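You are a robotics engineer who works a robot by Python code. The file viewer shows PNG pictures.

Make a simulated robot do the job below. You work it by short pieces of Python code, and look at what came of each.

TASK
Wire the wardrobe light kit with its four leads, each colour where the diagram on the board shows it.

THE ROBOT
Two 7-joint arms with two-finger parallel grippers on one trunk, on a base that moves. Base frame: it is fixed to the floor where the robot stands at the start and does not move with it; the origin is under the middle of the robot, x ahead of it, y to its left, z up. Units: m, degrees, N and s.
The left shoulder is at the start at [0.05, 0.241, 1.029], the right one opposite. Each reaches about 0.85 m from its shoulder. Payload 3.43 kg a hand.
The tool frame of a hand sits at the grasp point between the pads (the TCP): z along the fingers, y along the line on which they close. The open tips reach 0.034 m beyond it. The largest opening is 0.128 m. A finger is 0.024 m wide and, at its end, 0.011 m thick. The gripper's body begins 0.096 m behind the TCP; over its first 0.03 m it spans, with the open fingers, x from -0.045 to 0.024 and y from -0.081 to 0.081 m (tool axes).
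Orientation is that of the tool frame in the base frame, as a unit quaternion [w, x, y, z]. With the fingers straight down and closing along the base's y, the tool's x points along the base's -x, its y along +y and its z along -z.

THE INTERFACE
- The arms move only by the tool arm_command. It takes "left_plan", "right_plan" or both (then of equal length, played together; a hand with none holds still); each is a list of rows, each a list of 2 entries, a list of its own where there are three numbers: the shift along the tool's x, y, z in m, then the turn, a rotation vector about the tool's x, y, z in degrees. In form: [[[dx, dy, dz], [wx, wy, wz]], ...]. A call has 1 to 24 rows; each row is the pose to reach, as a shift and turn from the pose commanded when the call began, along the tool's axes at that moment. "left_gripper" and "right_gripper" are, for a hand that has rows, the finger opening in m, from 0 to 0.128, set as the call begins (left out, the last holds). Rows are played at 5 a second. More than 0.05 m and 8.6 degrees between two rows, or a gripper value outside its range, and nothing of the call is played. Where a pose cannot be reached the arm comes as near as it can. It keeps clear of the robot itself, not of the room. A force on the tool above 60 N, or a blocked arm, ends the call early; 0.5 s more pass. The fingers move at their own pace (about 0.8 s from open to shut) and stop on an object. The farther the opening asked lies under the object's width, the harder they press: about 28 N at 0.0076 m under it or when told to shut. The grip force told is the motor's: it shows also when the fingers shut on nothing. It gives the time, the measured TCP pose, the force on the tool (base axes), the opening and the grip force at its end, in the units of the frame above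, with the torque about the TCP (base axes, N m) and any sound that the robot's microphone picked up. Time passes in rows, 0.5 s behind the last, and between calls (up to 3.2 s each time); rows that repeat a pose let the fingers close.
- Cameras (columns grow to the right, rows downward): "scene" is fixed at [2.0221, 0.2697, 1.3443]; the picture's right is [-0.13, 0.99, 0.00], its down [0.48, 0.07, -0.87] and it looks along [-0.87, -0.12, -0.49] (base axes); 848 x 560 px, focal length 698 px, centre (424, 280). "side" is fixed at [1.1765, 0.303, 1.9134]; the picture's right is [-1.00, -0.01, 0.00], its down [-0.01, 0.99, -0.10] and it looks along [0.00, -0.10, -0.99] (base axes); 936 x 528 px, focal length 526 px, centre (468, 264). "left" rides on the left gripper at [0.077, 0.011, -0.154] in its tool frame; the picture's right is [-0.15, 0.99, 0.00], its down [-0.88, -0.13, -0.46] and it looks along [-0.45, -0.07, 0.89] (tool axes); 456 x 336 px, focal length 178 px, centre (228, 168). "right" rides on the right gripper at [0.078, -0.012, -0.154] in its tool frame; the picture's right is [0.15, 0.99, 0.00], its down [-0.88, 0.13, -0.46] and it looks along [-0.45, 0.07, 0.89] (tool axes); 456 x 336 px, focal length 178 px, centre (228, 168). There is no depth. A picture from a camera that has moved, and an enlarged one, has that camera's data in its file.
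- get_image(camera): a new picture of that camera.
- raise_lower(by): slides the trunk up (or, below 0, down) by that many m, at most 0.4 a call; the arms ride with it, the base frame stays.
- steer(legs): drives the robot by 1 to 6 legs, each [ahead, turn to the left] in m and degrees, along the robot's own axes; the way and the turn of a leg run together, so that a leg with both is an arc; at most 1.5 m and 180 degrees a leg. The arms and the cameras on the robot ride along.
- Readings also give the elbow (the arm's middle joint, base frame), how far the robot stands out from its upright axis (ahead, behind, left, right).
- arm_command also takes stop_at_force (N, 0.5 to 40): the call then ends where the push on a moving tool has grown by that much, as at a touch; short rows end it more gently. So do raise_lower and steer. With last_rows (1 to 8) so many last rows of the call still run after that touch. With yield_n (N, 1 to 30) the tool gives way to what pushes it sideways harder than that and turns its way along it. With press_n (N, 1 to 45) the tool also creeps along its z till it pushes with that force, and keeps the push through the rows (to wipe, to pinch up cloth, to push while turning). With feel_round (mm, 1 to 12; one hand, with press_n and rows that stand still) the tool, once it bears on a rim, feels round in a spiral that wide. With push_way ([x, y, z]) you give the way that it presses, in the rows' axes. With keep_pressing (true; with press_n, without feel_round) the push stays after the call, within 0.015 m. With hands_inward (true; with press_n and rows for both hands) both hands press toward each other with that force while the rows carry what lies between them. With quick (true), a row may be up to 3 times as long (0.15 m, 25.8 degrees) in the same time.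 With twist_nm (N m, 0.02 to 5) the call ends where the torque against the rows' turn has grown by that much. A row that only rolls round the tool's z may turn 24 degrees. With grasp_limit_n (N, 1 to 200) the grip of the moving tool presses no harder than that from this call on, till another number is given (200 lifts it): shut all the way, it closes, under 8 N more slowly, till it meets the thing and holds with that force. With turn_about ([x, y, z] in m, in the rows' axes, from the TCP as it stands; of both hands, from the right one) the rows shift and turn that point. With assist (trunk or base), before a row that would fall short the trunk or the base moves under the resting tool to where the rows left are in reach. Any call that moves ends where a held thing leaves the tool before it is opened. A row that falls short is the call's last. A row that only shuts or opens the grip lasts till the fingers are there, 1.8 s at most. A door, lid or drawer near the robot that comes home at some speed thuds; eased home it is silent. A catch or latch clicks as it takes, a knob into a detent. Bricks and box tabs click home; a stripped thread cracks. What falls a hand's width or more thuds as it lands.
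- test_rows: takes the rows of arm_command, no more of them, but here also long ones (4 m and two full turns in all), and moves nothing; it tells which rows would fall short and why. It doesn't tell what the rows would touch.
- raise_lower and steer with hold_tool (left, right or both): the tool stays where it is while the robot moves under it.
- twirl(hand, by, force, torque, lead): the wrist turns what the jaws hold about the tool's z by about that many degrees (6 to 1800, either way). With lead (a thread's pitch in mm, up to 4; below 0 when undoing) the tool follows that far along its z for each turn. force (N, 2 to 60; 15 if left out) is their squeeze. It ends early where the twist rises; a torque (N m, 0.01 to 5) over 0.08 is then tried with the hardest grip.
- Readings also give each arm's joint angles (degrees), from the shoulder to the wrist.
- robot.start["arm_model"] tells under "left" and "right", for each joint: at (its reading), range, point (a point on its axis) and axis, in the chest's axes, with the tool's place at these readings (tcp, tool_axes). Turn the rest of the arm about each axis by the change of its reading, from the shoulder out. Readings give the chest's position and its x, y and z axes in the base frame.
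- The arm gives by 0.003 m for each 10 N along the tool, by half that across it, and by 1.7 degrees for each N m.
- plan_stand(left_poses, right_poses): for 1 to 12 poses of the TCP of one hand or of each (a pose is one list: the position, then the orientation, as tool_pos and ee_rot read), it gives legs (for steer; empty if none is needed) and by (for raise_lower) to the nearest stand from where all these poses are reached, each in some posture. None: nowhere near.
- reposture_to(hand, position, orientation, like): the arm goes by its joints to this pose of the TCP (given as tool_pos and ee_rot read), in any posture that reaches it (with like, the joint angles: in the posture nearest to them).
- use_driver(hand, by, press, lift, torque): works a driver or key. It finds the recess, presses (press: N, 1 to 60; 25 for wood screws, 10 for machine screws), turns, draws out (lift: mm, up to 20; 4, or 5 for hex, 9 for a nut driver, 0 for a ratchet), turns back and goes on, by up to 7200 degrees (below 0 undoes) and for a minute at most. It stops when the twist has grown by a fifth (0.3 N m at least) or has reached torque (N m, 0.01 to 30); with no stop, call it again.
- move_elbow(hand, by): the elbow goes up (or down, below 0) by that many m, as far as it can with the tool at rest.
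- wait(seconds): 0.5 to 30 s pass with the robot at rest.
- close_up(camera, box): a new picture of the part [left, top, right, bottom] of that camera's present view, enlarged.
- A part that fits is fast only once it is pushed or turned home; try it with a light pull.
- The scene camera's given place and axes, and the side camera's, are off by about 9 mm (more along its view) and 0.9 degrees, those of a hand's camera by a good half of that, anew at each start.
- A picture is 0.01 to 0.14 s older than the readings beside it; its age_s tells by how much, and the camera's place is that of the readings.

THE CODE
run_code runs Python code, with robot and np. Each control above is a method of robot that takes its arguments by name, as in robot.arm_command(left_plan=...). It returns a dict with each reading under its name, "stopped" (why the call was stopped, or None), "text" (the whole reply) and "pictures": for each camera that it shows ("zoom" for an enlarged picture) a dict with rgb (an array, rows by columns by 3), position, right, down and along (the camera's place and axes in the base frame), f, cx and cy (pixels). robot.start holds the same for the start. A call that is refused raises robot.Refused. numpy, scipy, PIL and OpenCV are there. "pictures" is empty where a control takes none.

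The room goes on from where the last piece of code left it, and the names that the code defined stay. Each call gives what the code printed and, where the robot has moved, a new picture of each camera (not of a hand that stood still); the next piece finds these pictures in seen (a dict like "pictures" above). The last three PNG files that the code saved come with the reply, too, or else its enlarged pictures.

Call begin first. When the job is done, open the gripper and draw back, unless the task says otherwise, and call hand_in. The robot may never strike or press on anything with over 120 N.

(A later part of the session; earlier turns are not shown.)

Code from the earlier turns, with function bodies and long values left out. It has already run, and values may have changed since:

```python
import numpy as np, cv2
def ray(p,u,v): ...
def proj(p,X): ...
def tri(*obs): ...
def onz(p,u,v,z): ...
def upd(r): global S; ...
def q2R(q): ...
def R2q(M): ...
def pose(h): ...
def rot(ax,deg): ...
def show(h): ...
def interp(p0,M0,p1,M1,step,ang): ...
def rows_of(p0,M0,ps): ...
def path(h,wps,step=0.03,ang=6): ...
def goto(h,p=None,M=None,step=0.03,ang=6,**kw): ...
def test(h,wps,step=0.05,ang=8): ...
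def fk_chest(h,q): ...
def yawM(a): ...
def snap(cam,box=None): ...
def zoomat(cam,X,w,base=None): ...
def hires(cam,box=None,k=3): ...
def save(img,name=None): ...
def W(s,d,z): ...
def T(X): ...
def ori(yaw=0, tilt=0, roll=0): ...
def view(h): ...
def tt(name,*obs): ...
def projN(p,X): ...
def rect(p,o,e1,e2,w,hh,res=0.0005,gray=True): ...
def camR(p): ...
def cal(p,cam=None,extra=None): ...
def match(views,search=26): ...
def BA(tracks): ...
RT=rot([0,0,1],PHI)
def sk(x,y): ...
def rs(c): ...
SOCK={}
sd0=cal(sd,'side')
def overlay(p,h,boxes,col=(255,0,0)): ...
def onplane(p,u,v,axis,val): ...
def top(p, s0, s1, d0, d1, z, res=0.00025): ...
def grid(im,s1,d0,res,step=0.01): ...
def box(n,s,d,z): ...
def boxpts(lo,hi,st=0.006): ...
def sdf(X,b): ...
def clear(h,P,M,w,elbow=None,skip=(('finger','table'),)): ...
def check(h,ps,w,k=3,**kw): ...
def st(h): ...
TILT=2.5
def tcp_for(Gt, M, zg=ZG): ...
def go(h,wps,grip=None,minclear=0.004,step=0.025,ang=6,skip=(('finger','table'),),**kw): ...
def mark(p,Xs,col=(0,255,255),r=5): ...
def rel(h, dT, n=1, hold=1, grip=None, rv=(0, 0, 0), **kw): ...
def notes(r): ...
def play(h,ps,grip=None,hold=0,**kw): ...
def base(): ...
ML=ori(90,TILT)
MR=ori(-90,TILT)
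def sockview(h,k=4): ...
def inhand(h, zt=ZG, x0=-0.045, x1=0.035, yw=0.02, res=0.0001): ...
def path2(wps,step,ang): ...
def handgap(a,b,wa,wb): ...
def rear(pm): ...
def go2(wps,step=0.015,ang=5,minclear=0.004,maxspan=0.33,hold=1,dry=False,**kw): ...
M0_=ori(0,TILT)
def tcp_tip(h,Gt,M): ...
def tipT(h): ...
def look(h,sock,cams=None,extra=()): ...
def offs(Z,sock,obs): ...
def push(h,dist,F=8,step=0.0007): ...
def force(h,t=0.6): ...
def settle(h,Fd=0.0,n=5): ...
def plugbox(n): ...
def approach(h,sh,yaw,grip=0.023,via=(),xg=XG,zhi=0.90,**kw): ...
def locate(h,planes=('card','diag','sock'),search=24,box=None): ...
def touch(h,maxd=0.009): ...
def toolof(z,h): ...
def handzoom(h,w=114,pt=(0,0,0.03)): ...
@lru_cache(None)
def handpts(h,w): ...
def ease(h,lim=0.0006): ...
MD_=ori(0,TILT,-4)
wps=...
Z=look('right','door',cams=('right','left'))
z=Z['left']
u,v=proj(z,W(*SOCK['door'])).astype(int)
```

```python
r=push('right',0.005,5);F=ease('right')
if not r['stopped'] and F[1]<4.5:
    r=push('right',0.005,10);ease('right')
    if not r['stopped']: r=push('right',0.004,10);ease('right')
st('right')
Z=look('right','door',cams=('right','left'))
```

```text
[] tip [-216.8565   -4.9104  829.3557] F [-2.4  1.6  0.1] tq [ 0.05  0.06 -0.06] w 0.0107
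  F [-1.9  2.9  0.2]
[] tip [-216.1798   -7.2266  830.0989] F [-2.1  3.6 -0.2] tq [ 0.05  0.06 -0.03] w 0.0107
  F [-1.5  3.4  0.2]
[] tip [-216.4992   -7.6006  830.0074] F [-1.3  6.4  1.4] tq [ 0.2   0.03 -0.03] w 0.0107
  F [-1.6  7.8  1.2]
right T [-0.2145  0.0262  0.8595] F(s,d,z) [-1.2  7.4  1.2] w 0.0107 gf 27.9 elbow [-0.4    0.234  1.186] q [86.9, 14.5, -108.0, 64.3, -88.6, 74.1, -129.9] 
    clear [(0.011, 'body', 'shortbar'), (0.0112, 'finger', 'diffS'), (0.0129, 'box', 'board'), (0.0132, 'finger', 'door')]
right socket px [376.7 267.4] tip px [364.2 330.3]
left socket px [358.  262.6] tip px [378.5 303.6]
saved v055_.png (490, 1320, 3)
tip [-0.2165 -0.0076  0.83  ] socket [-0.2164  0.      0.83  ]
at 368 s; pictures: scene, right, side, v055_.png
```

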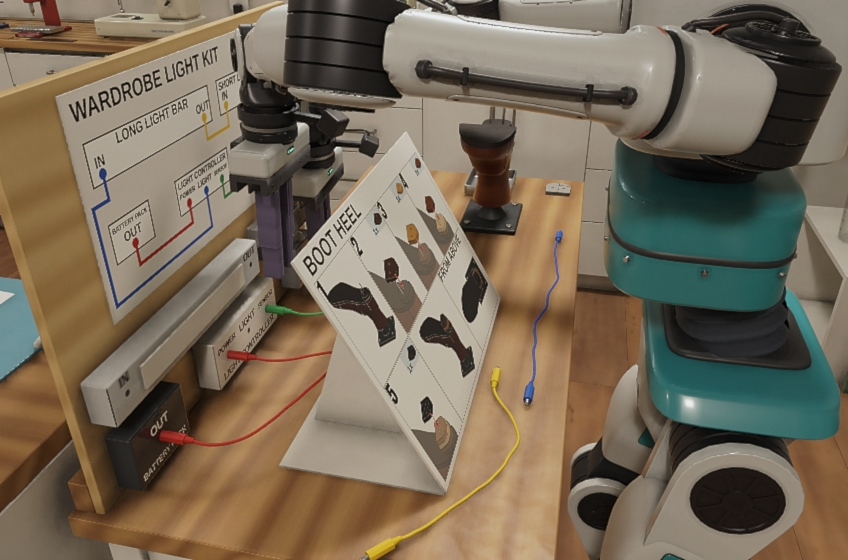

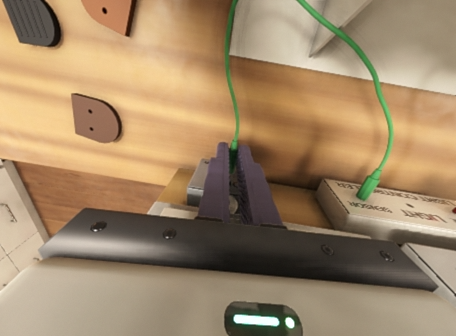

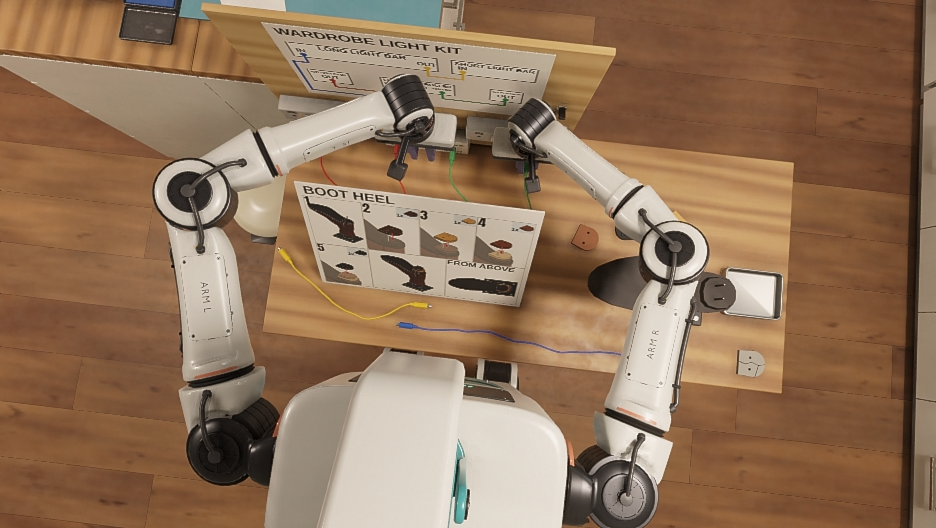

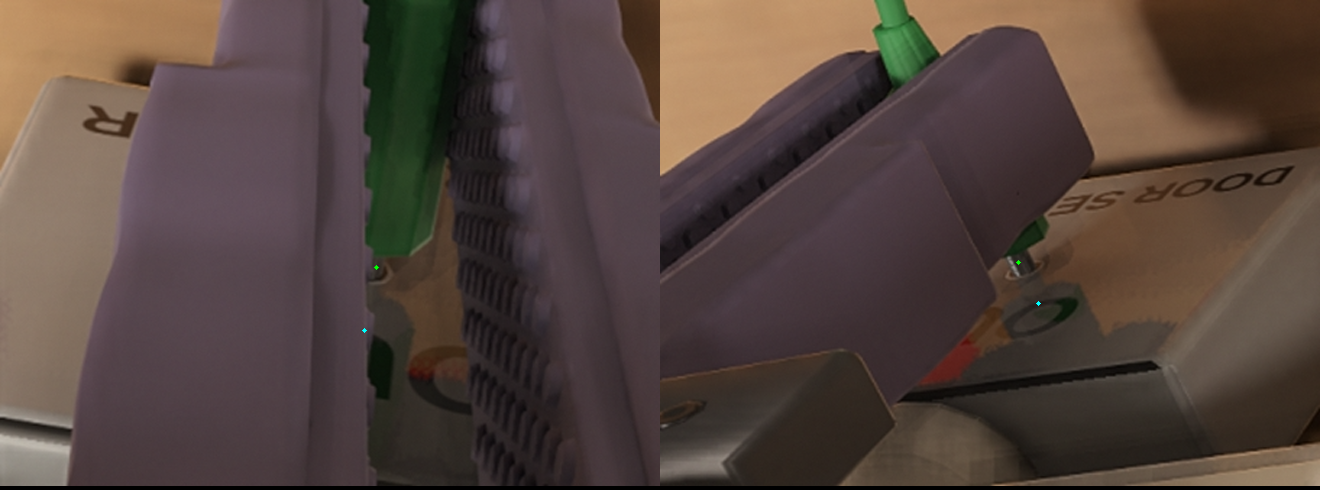

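```python
r=push('right',0.005,10);ease('right')
r=push('right',0.002,6,step=0.0005);print(force('right'));st('right')
Z=look('right','door',cams=('right','left'))
save(np.hstack([snap('side',[510,80,600,140])['rgb'][:,:900],snap('left',[0,200,114,284])['rgb'].repeat(2,0).repeat(2,1)[:528]]))
```

```text
['heard: snap']
['heard: snap'] tip [-215.829   -12.501   829.3687] F [-1.4  9.2  0.4] tq [ 0.18  0.07 -0.02] w 0.0107
  F [-0.5  8.8  1.1]
[] tip [-216.5934  -15.3163  829.7712] F [-0.3 12.4  2.3] tq [ 0.28 -0.   -0.04] w 0.0107
[-0.9236 12.8731  1.6   ]
right T [-0.2144  0.0184  0.8594] F(s,d,z) [-0.9 12.9  1.6] w 0.0107 gf 28.0 elbow [-0.395  0.231  1.18 ] q [86.5, 13.4, -107.7, 61.4, -88.0, 74.6, -131.8] 
    clear [(0.0032, 'finger', 'diffS'), (0.0047, 'box', 'board'), (0.0056, 'finger', 'door'), (0.006, 'wrist', 'board')]
right socket px [381.9 234.6] tip px [357.4 361.8]
left socket px [347.6 242.8] tip px [389.3 323.5]
saved v056_.png (490, 1320, 3)
tip [-0.2166 -0.0153  0.8298] socket [-0.2164  0.      0.83  ]
saved v057_.png (528, 1812, 3)
at 373 s; pictures: scene, right, side, v056_.png, v057_.png
```

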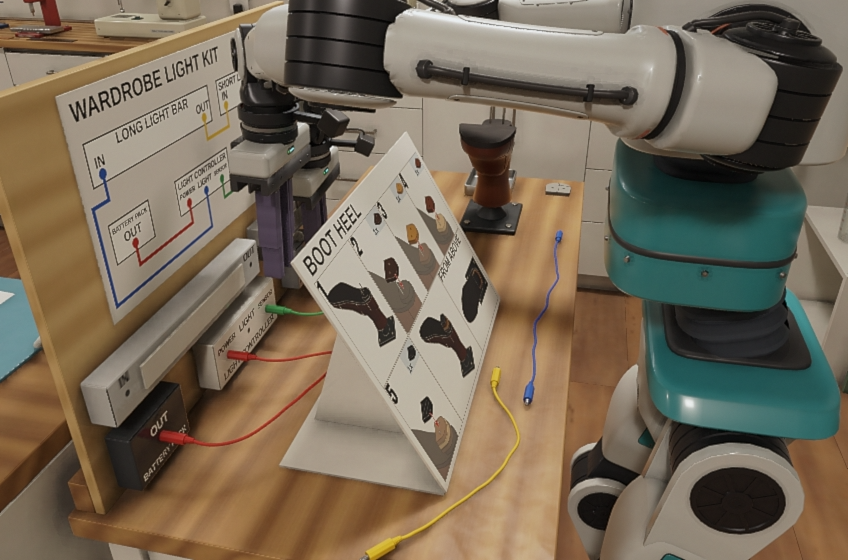

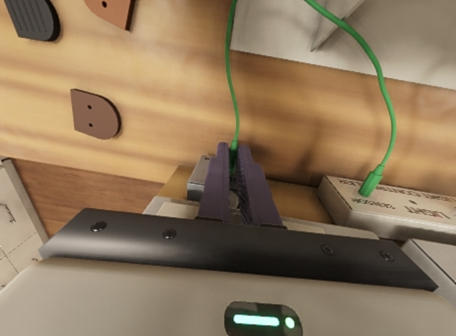

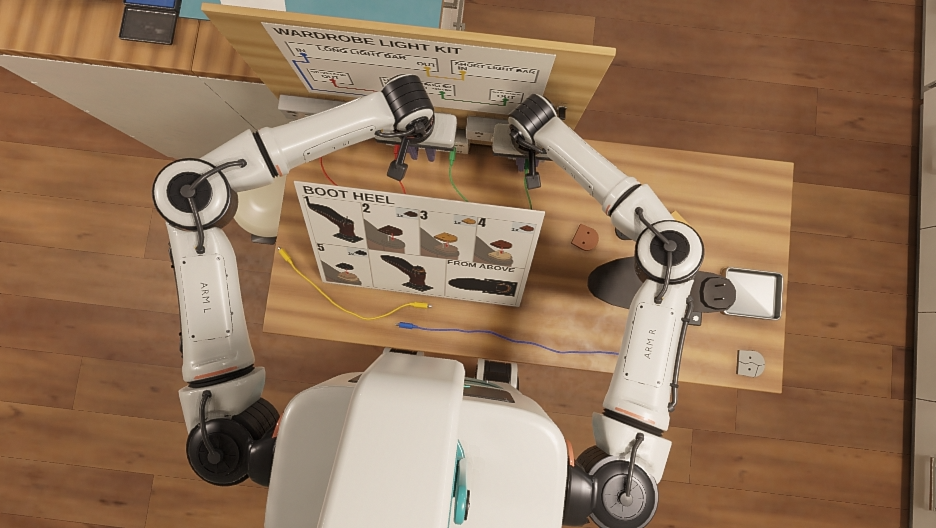

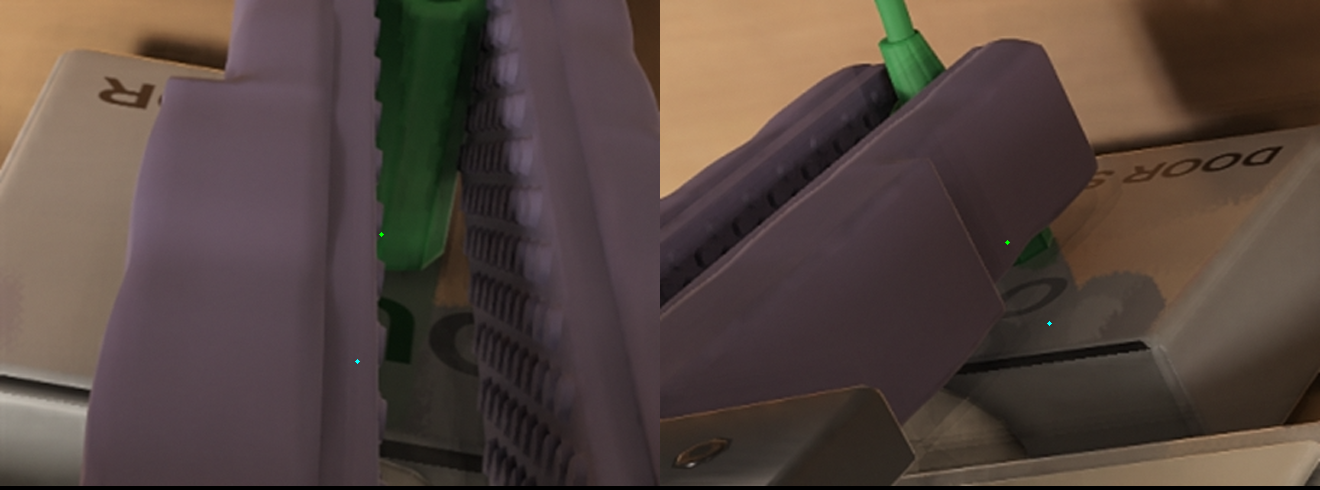

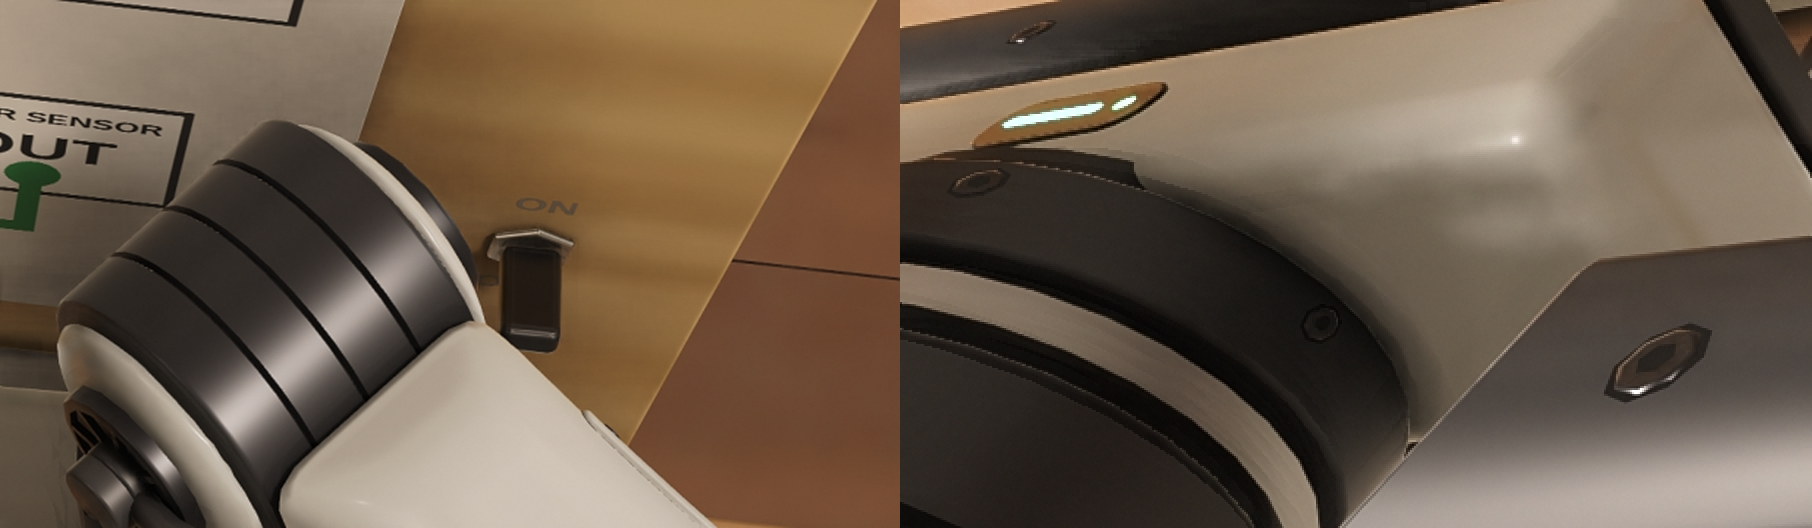

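```python
settle('right',-1.5,6);settle('right',2.0,3)
rel('right',(0,0,0),hold=3,grip=0.021)
P=pose('right')[0]
go('right',[(P+RT@np.array([0,0.017,0.002]),MD_)],step=0.005,minclear=0.002)
go('right',[(W(-0.212,0.038,0.90),MD_),(W(-0.208,0.045,0.935),MD_),(W(-0.208,0.07,1.0),MD_),(W(-0.24,0.10,1.12),ori(-30,TILT))],step=0.012)
plugbox('door')
go('left',[(W(0.0,0.07,1.02),M0_),(W(0.10,0.10,1.12),ori(30,TILT))])
save(cal(zoomat('side',W(-0.12,0.02,0.85),200),'side'))
```

```text
F [-0.9 12.1  0.9] tip [-216.7  -15.2  829.6]
  F [ 0.   7.6 -0.2] tip [-216.6  -15.2  829.6]
  F [-0.   3.2 -0.8] tip [-216.6  -15.3  829.7]
  F [ 0.8  1.9 -2.3] tip [-216.6  -15.4  829.8]
  F [ 2.2 -0.2 -4.5] tip [-216.6  -15.4  829.8]
  F [ 0.7  1.  -0.1] tip [-216.7  -15.3  829.7]
  F [ 0.5 -2.6  0.5] tip [-216.6  -12.8  829. ]
  F [0.4 0.2 0.9] tip [-216.7  -12.9  829.1]
  F [-0.1  2.1  1. ] tip [-216.6  -12.8  829. ]
right clear: [(0.0089, 'cam', 'card', 2), (0.0116, 'body', 'shortbar', 0), (0.0123, 'finger', 'diffS', 0)] of 3
right T [-0.2138  0.0372  0.8604] F(s,d,z) [-1.   1.5  0. ] w 0.0208 gf 0.1 elbow [-0.411  0.236  1.19 ] q [87.8, 16.8, -108.4, 70.2, -90.2, 73.1, -126.0] 
    clear [(0.0095, 'cam', 'card'), (0.0176, 'box', 'shortbar'), (0.0209, 'body', 'shortbar'), (0.0228, 'finger', 'diffS')]
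right clear: [(0.0097, 'cam', 'card', 0), (0.017, 'body', 'toggle', 4), (0.0208, 'box', 'toggle', 4)] of 35
right T [-0.2405  0.1013  1.1211] F(s,d,z) [1.3 0.2 1.4] w 0.0208 gf 0.0 elbow [-0.476  0.285  1.321] q [115.0, 29.9, -98.4, 88.7, -71.2, 94.9, -92.5] 
    clear [(0.0556, 'finger', 'card'), (0.079, 'body', 'board'), (0.0862, 'box', 'board'), (0.0959, 'finger', 'toggle')]
left clear: [(0.0352, 'finger', 'diffL', 0), (0.0391, 'finger', 'longbar', 0), (0.0413, 'box', 'board', 0)] of 28
left T [0.101  0.1004 1.1211] F(s,d,z) [0.6 0.1 0.7] w 0.0207 gf 0.1 elbow [0.323 0.313 1.324] q [118.6, 38.8, -102.9, 91.9, -70.1, 93.9, -98.2] 
    clear [(0.0535, 'finger', 'card'), (0.0782, 'body', 'board'), (0.0853, 'box', 'board'), (0.1041, 'finger', 'board')]
saved v058_.png (528, 936, 3)
at 392 s; pictures: scene, right, left, side, v058_.png
```

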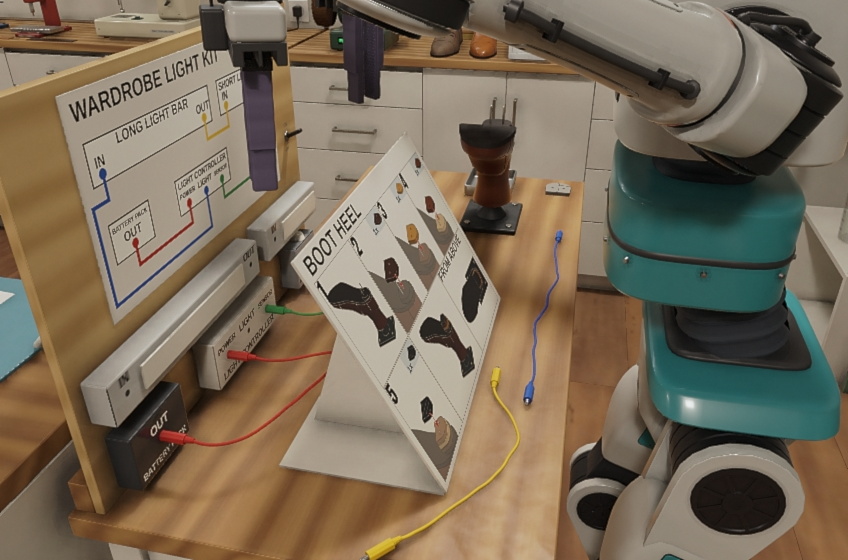

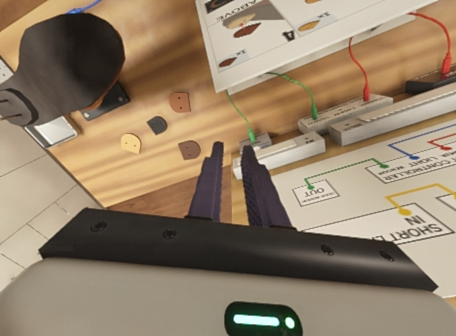

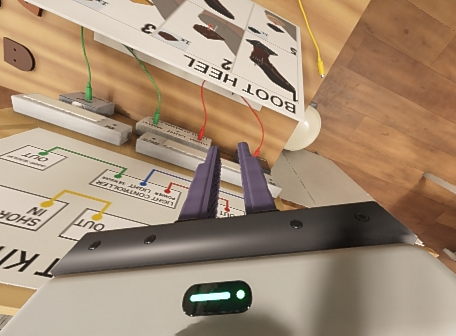

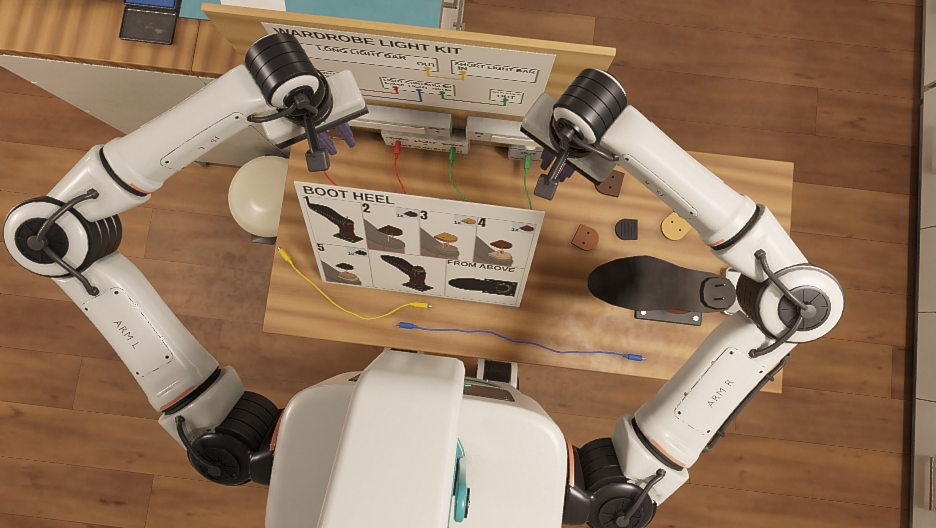

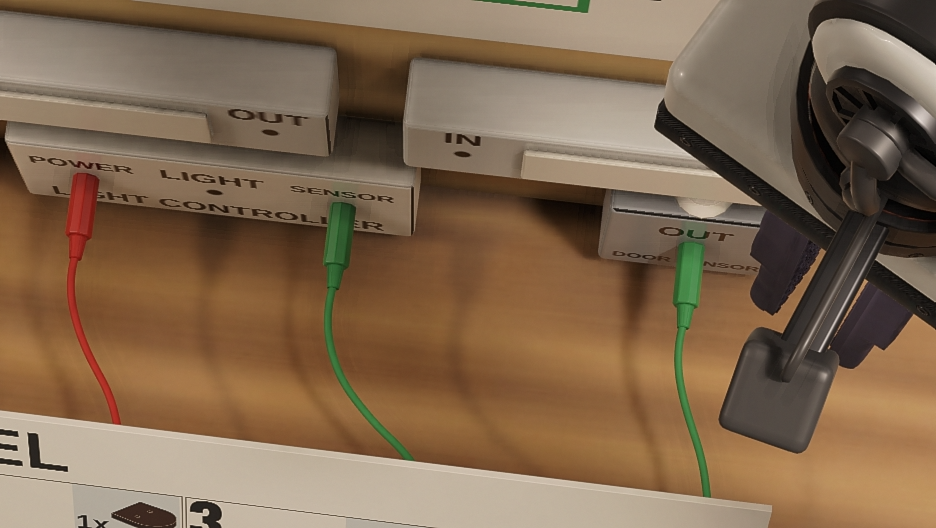

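```python
go('left',[(W(0.10,0.22,1.16),ori(70,8))]);go('right',[(W(-0.32,0.22,1.16),ori(-70,8))])
r=upd(robot.steer(legs=[[-0.22,0],[0,36],[0.148,0],[0,-35.6]]));print(notes(r));c,hd=base()
def depthpic(names):
    ims=[]
    for n in names:
        s,_,zz=SOCK[n];z=cal(zoomat('side',W(s,0.02,zz),156,sd0),'side')
        ims.append(grid(top(z,s-0.02,s+0.02,-0.01,0.06,zz,0.000125),s+0.02,-0.01,0.000125,0.005)[:558,:318])
    return np.hstack(ims)
save(depthpic(['batt','power','sensor','door']))
```

```text
left clear: [(0.0486, 'finger', 'card', 2), (0.0841, 'body', 'board', 0), (0.0937, 'box', 'board', 0)] of 16
left T [0.0992 0.2194 1.1589] F(s,d,z) [-0.   0.3 -0.1] w 0.0207 gf 0.0 elbow [0.336 0.356 1.373] q [133.8, 42.8, -105.0, 114.7, -60.6, 98.2, -41.9] 
    clear [(0.0871, 'finger', 'card'), (0.1392, 'finger', 'ribL'), (0.1859, 'body', 'board'), (0.2031, 'body', 'card')]
right clear: [(0.0541, 'finger', 'card', 2), (0.0837, 'body', 'board', 0), (0.0929, 'box', 'board', 0)] of 19
right T [-0.3212  0.22    1.1577] F(s,d,z) [-0.1  1.1  1. ] w 0.0208 gf 0.1 elbow [-0.556  0.366  1.348] q [129.7, 47.9, -100.4, 115.4, -63.6, 101.9, -44.1] 
    clear [(0.1113, 'finger', 'card'), (0.1174, 'finger', 'boot'), (0.1869, 'body', 'board'), (0.2008, 'finger', 'pins')]
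[]
chest [-0.0109  0.6856  1.2088] heading rel 0.19 trunk [-0.38, 0.021] None
saved v059_.png (558, 1272, 3)
at 402 s; pictures: scene, right, left, side, v059_.png
```

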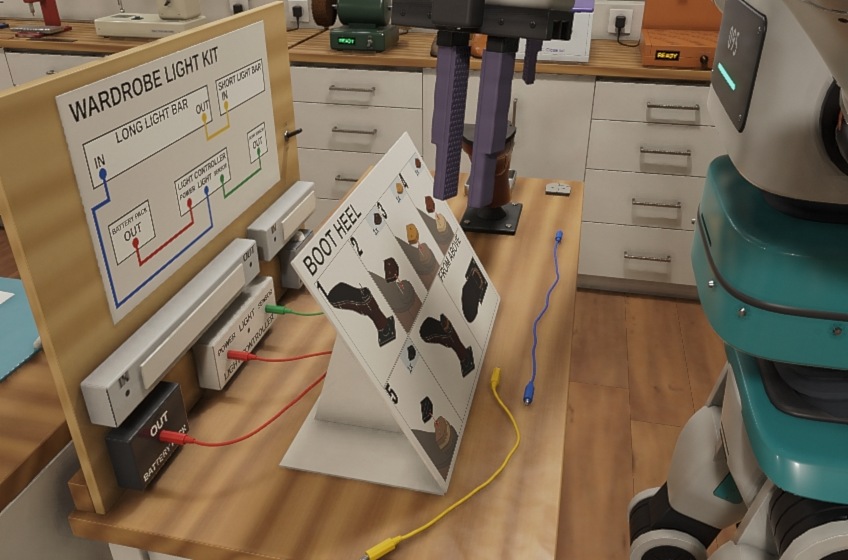

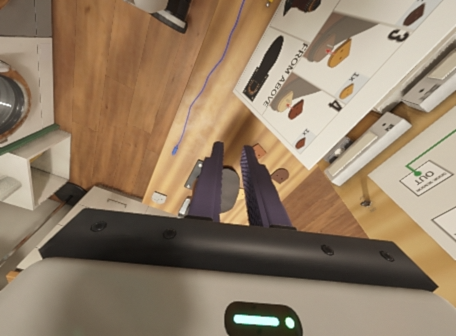

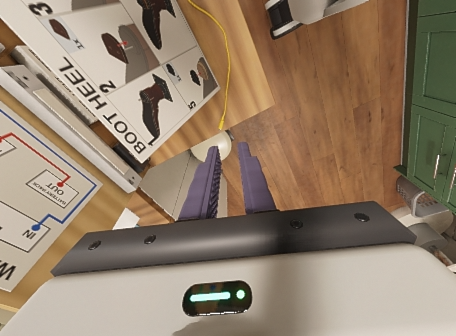

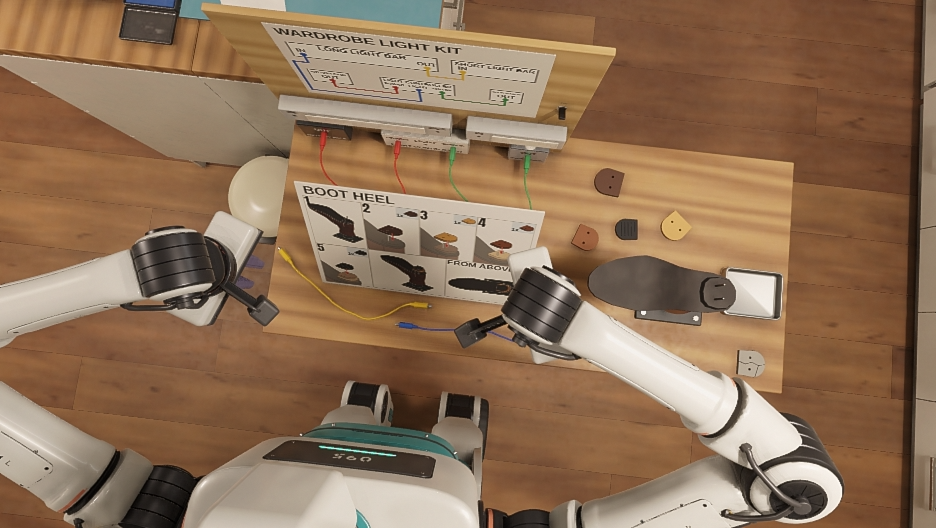

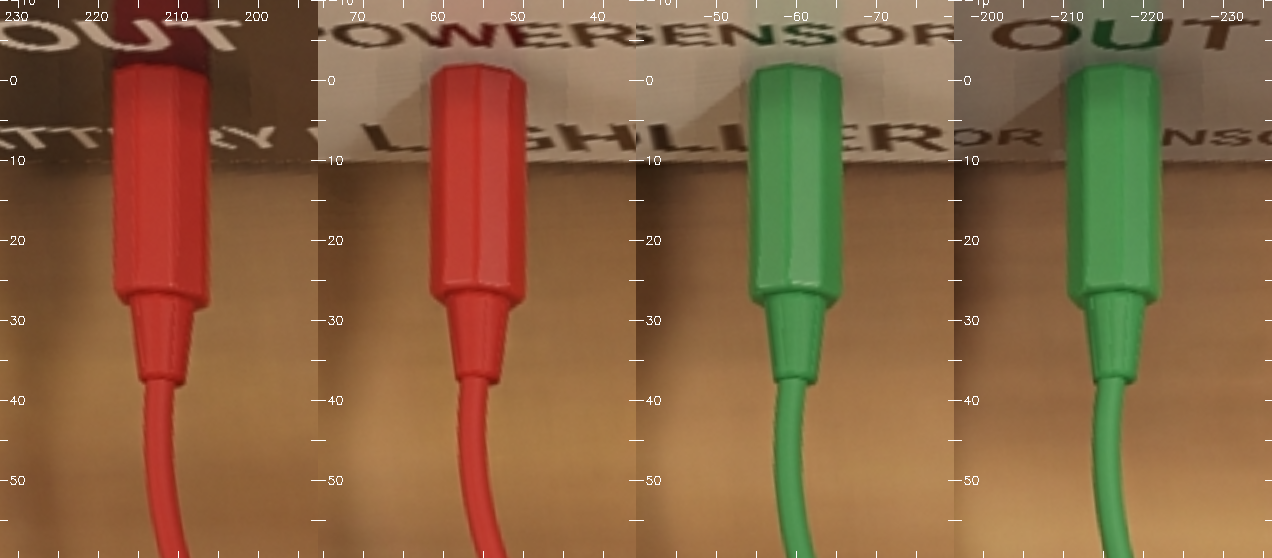

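```python
go('right',[(W(-0.30,0.34,1.15),ori(-85,5))])
approach('left',(0.009,0.378),90,via=[(W(0.05,0.37,1.08),ML)])
touch('left');save(inhand('left',0.029))
```

```text
right clear: [(0.1134, 'finger', 'boot', 9), (0.1559, 'finger', 'card', 0), (0.1838, 'finger', 'ribR', 0)] of 10
right T [-0.3002  0.34    1.1492] F(s,d,z) [ 0.  -1.   0.3] w 0.0208 gf 0.1 elbow [-0.518  0.51   1.308] q [130.8, 62.9, -101.5, 119.3, -64.8, 106.6, -38.0] 
    clear [(0.1126, 'finger', 'boot'), (0.1804, 'finger', 'card'), (0.2212, 'finger', 'ribR'), (0.2281, 'body', 'card')]
every row is in reach
left clear: [(0.0464, 'finger', 'card', 54), (0.0479, 'finger', 'base', 54), (0.0694, 'body', 'card', 54)] of 55
left T [-0.0116  0.3788  0.833 ] F(s,d,z) [ 1.1  0.4 -1. ] w 0.0229 gf 0.1 elbow [0.201 0.334 1.266] q [102.7, -3.0, -128.8, 108.5, -87.9, 51.2, 15.5] 
    clear [(0.0472, 'finger', 'card'), (0.0487, 'finger', 'base'), (0.0694, 'body', 'card'), (0.1146, 'box', 'card')]
left clear: [(0.0441, 'finger', 'card', 1), (0.0455, 'finger', 'base', 1), (0.0613, 'body', 'card', 1)] of 2
left T [-0.0133  0.3764  0.8158] F(s,d,z) [-0.5  0.6 -0.2] w 0.0229 gf 0.0 elbow [0.194 0.332 1.253] q [100.8, -4.2, -130.2, 106.7, -89.9, 50.4, 16.9] 
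    clear [(0.0424, 'finger', 'card'), (0.0437, 'finger', 'base'), (0.0595, 'body', 'card'), (0.1048, 'box', 'card')]
plug plane z_tool 0.030329875560995506
saved v060_.png (399, 799, 3)
touch True tcp z 0.8148 F [-0.2, 0.0, 0.2]
saved v061_.png (399, 799, 3)
at 412 s; pictures: scene, right, left, side, v060_.png, v061_.png
```

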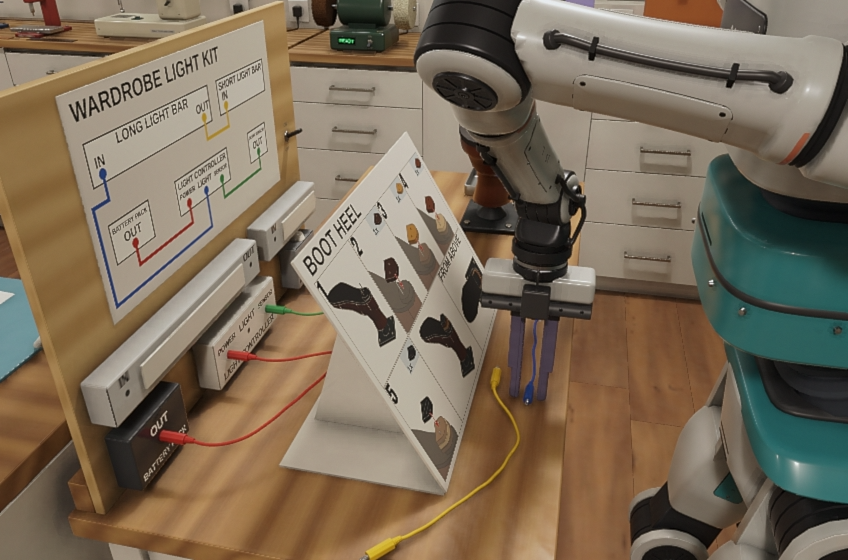

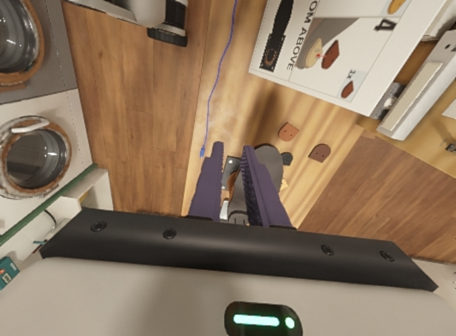

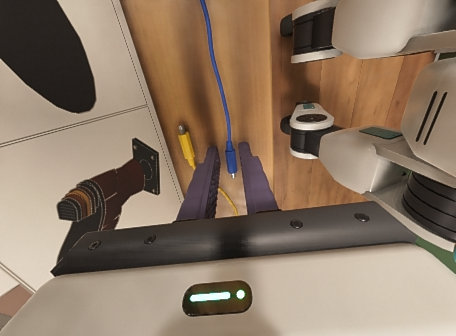

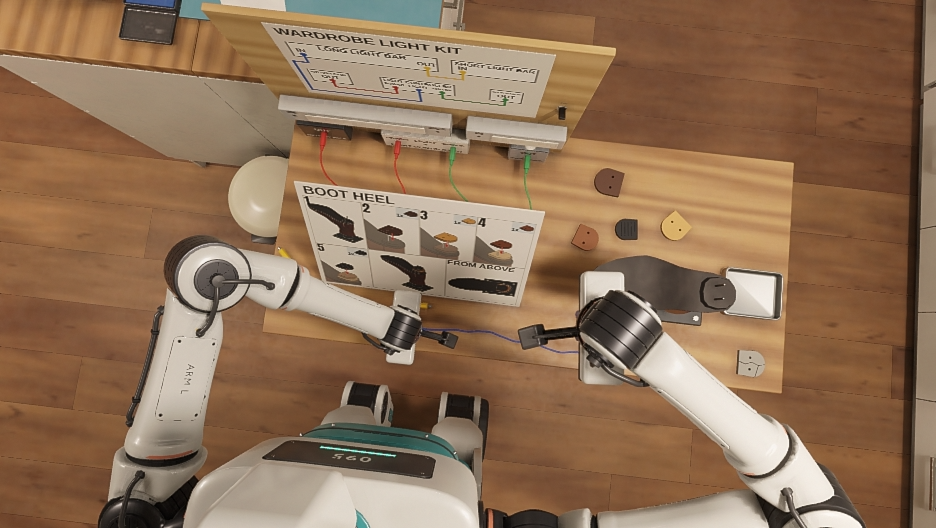

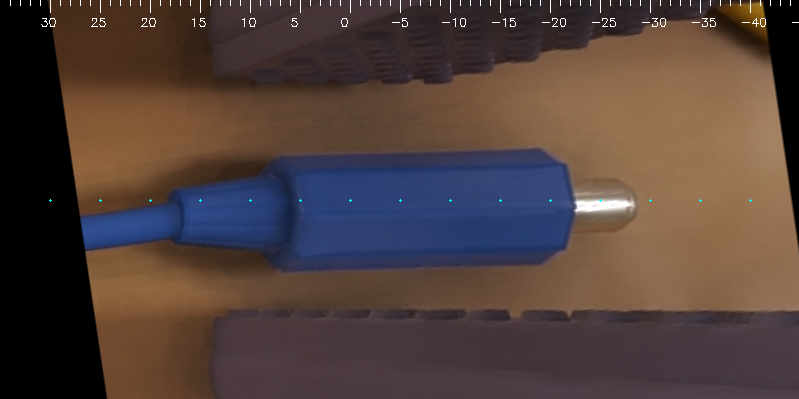

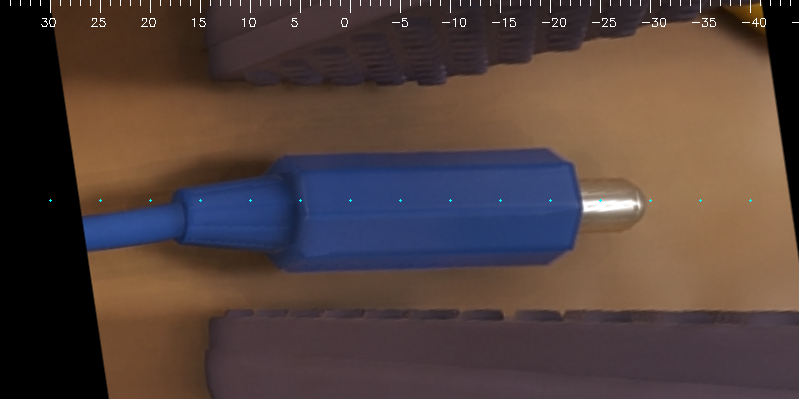

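```python
rel('left',(0,0,0),hold=4,grip=0.0);st('left')
wps=[(W(-0.008,0.378,0.86),ML),(W(0.04,0.378,0.895),ML),(W(0.187,0.375,0.895),ML)];test('left',wps)
go('left',wps,step=0.01,hold=2)
go('right',[(W(-0.36,0.30,1.15),ori(-85,5))])
save(inhand('left',0.029))
z=cal(zoomat('scene',W(-0.28,0.38,0.786),142),'scene');z2=cal(zoomat('right',W(-0.28,0.38,0.786),114),'right')
save(grid(top(z2,-0.38,-0.2,0.32,0.44,0.7855,0.0002),-0.2,0.32,0.0002,0.005))
```

```text
left T [-0.0131  0.3775  0.8147] F(s,d,z) [-0.3  0.5 -0.2] w 0.0105 gf 27.9 elbow [0.194 0.329 1.251] q [100.4, -4.3, -130.5, 106.5, -90.2, 50.2, 17.0] 
    clear [(0.0484, 'finger', 'card'), (0.0499, 'finger', 'base'), (0.0602, 'body', 'card'), (0.1054, 'box', 'card')]
every row is in reach
left clear: [(0.0497, 'finger', 'card', 0), (0.0511, 'finger', 'base', 0), (0.0639, 'body', 'card', 0)] of 33
left T [0.1851 0.3757 0.895 ] F(s,d,z) [-0.5  0.3 -0.7] w 0.0105 gf 28.2 elbow [0.44  0.412 1.264] q [106.5, 45.1, -126.6, 133.0, -98.7, 67.0, -4.1] 
    clear [(0.0795, 'finger', 'card'), (0.0909, 'finger', 'base'), (0.0983, 'body', 'card'), (0.1174, 'body', 'ribL')]
right clear: [(0.1101, 'finger', 'boot', 5), (0.1701, 'finger', 'pins', 9), (0.1759, 'finger', 'card', 5)] of 10
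right T [-0.3624  0.3008  1.1498] F(s,d,z) [ 1.  -0.9  0.5] w 0.0208 gf 0.0 elbow [-0.529  0.521  1.293] q [127.6, 66.7, -102.1, 108.8, -72.6, 109.5, -52.5] 
    clear [(0.1099, 'finger', 'boot'), (0.168, 'finger', 'pins'), (0.1799, 'finger', 'card'), (0.2275, 'body', 'card')]
saved v062_.png (399, 799, 3)
saved v063_.png (600, 899, 3)
at 421 s; pictures: scene, right, left, side, v062_.png, v063_.png
```

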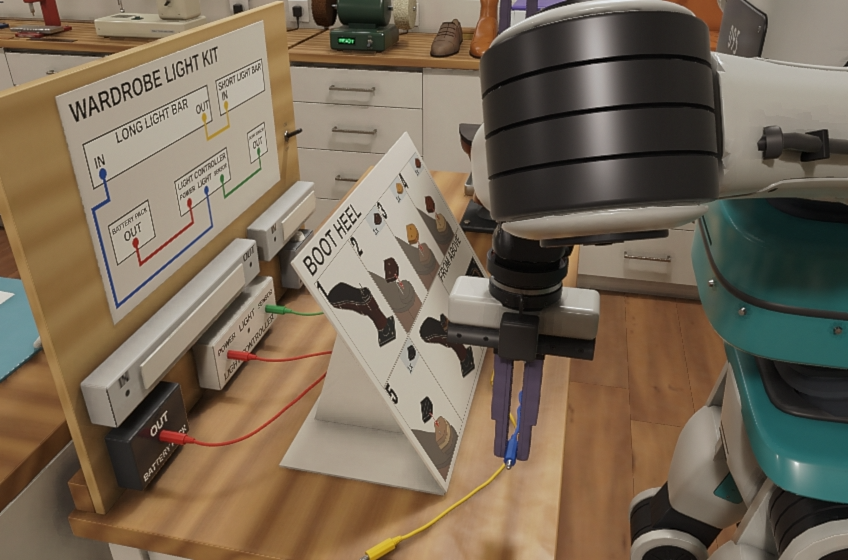

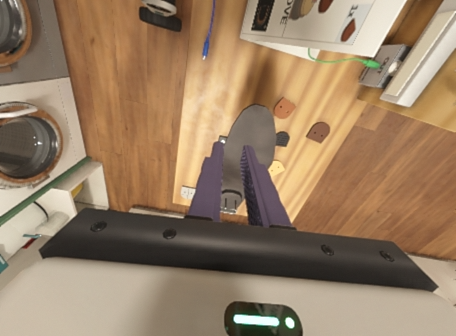

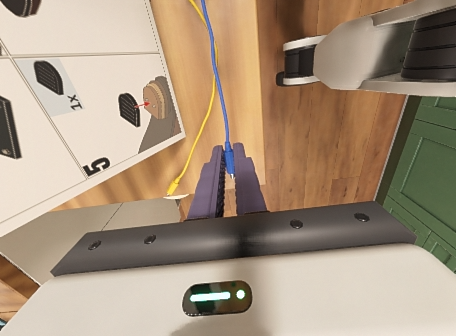

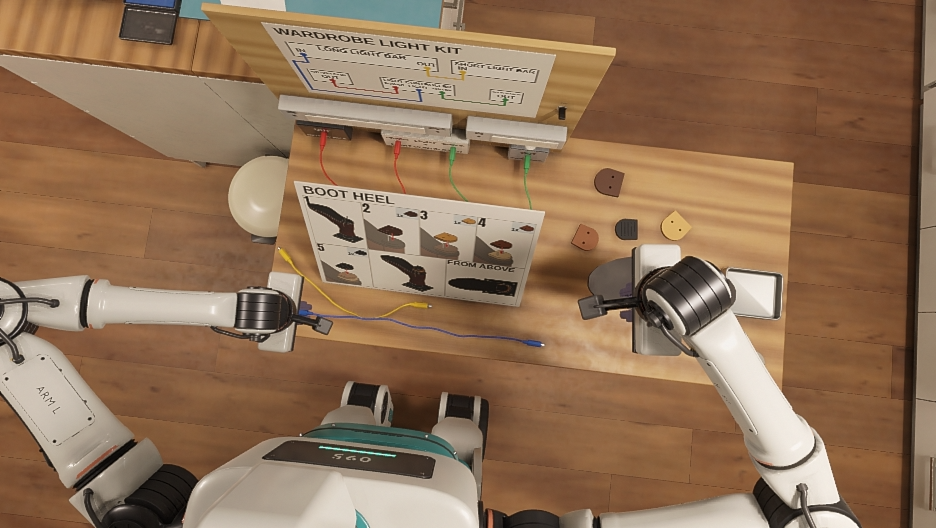

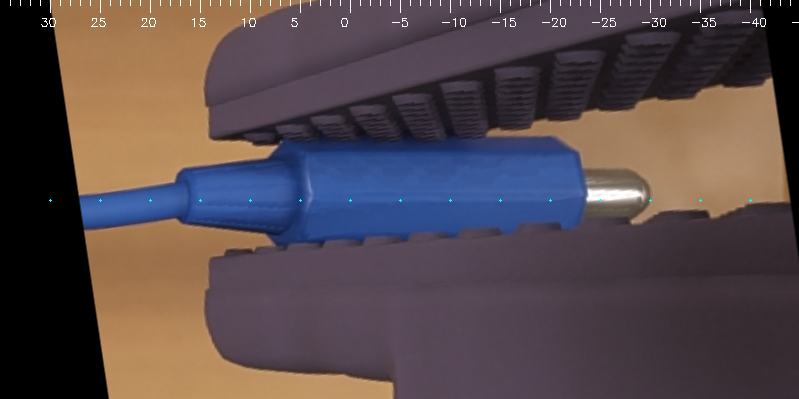

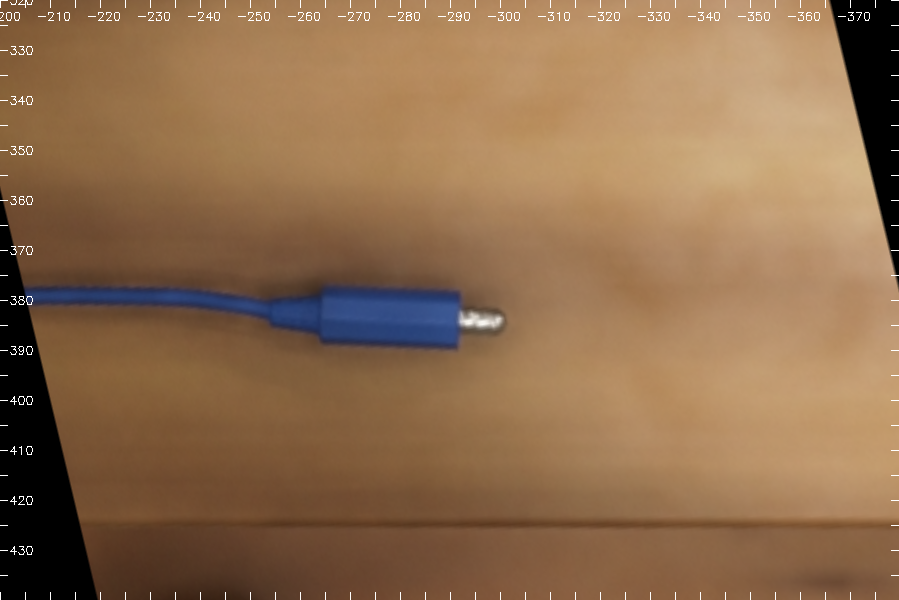

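```python
approach('right',(-0.2915,0.384),-92,via=[(W(-0.275,0.36,1.10),MR)])
touch('right');save(inhand('right',0.029))
```

```text
every row is in reach
right clear: [(0.035, 'body', 'boot', 39), (0.0536, 'finger', 'boot', 25), (0.0561, 'finger', 'card', 48)] of 49
right T [-0.2695  0.3804  0.834 ] F(s,d,z) [0.2 0.  0.5] w 0.0228 gf 0.1 elbow [-0.512  0.47   1.203] q [92.0, 61.0, -124.8, 130.9, -113.1, 67.4, -13.0] 
    clear [(0.0351, 'body', 'boot'), (0.0533, 'finger', 'card'), (0.0549, 'finger', 'base'), (0.0563, 'box', 'boot')]
right clear: [(0.035, 'body', 'boot', 0), (0.053, 'finger', 'card', 0), (0.0546, 'finger', 'base', 0)] of 3
right T [-0.2699  0.3835  0.8179] F(s,d,z) [-0.2  0.3 -0.3] w 0.0228 gf 0.0 elbow [-0.515  0.468  1.195] q [89.2, 60.2, -125.6, 129.5, -116.0, 65.6, -12.0] 
    clear [(0.0351, 'body', 'boot'), (0.0542, 'finger', 'card'), (0.0557, 'finger', 'base'), (0.0592, 'box', 'boot')]
plug plane z_tool 0.03242868557498644
saved v064_.png (399, 799, 3)
touch True tcp z 0.8144 F [-0.6, 0.8, 0.6]
saved v065_.png (399, 799, 3)
at 430 s; pictures: scene, right, side, v064_.png, v065_.png
```

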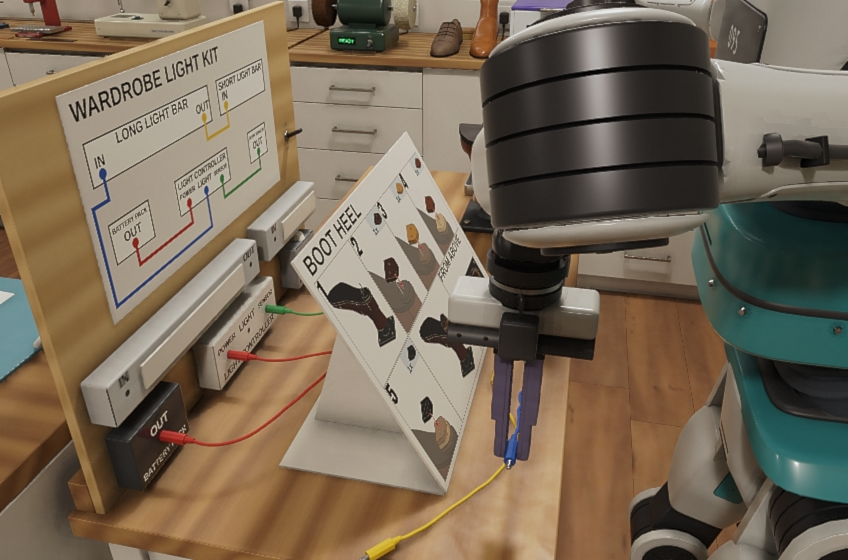

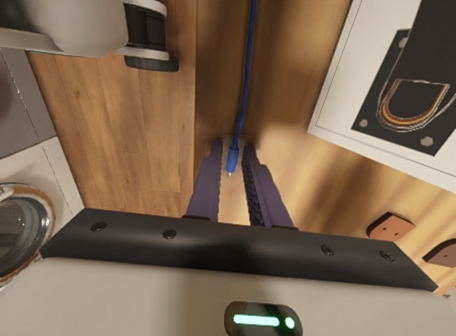

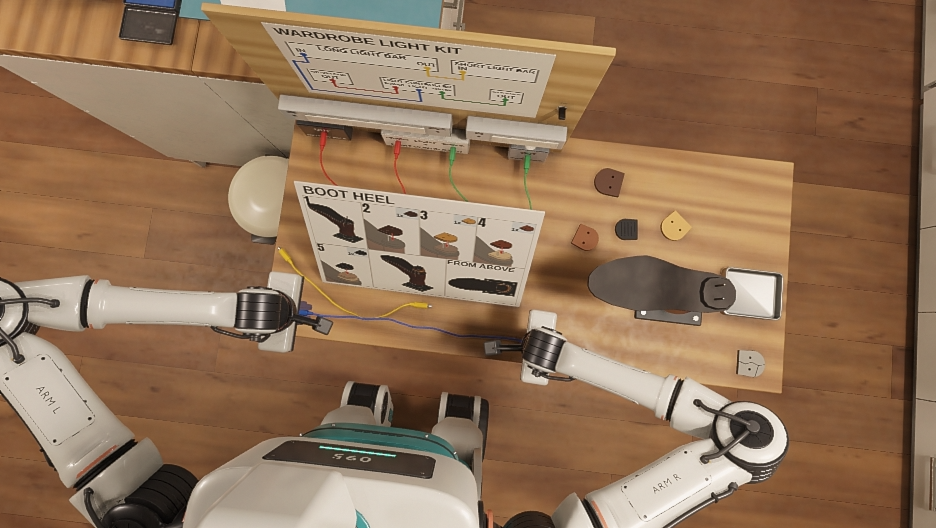

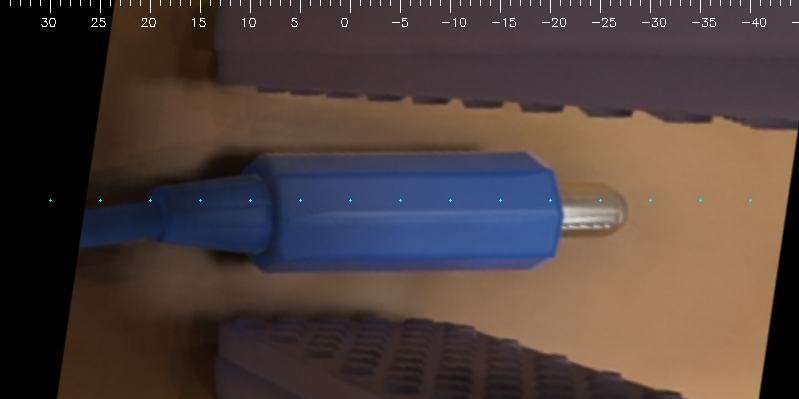

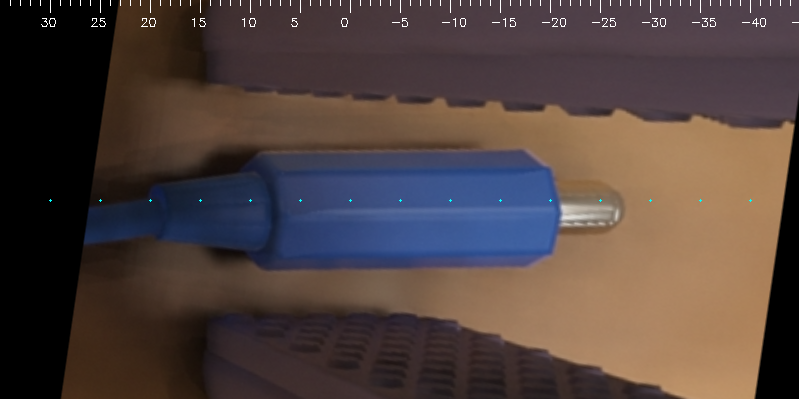

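```python
rel('right',(0.0025,0,0),n=2);rel('right',(0,0,0),hold=4,grip=0.0);st('right');save(inhand('right',0.029))
go2([((W(0.17,0.375,0.90),ML),(W(-0.262,0.382,0.88),MR)),((W(0.175,0.35,1.05),ML),(W(-0.245,0.35,1.05),MR)),((W(0.18,0.30,1.19),ori(90,8)),(W(-0.24,0.30,1.19),ori(-90,8)))],step=0.02,maxspan=0.43)
```

```text
right T [-0.2682  0.3845  0.8136] F(s,d,z) [-0.5  1.  -0.8] w 0.0103 gf 27.7 elbow [-0.51   0.461  1.195] q [88.7, 59.2, -125.3, 128.9, -115.7, 65.6, -11.7] 
    clear [(0.0377, 'body', 'boot'), (0.0576, 'finger', 'card'), (0.0592, 'finger', 'base'), (0.0601, 'box', 'boot')]
saved v066_.png (399, 799, 3)
left clear: [(0.0798, 'finger', 'card', 0), (0.0913, 'finger', 'base', 0), (0.0985, 'body', 'card', 0)] of 50
right clear: [(0.0385, 'body', 'boot', 0), (0.0557, 'box', 'boot', 12), (0.0602, 'finger', 'card', 0)] of 50
hand gap 0.174 span max 0.426 end 0.394
every row is in reach
left T [0.1805 0.3    1.191 ] F(s,d,z) [-0.3 -0.3  0. ] w 0.0105 gf 28.1 elbow [0.407 0.452 1.381] q [133.7, 37.8, -104.1, 103.8, -57.7, 102.5, -27.3] 
    clear [(0.1655, 'finger', 'card'), (0.2057, 'finger', 'ribL'), (0.246, 'body', 'card'), (0.2692, 'body', 'board')]
right T [-0.2411  0.3016  1.1911] F(s,d,z) [-0.  -0.6  0.5] w 0.0103 gf 28.3 elbow [-0.457  0.46   1.363] q [132.6, 45.1, -102.1, 105.9, -60.6, 106.7, -29.9] 
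    clear [(0.1671, 'finger', 'card'), (0.1689, 'finger', 'boot'), (0.2083, 'finger', 'ribR'), (0.2467, 'body', 'card')]
at 437 s; pictures: scene, right, left, side, v066_.png
```

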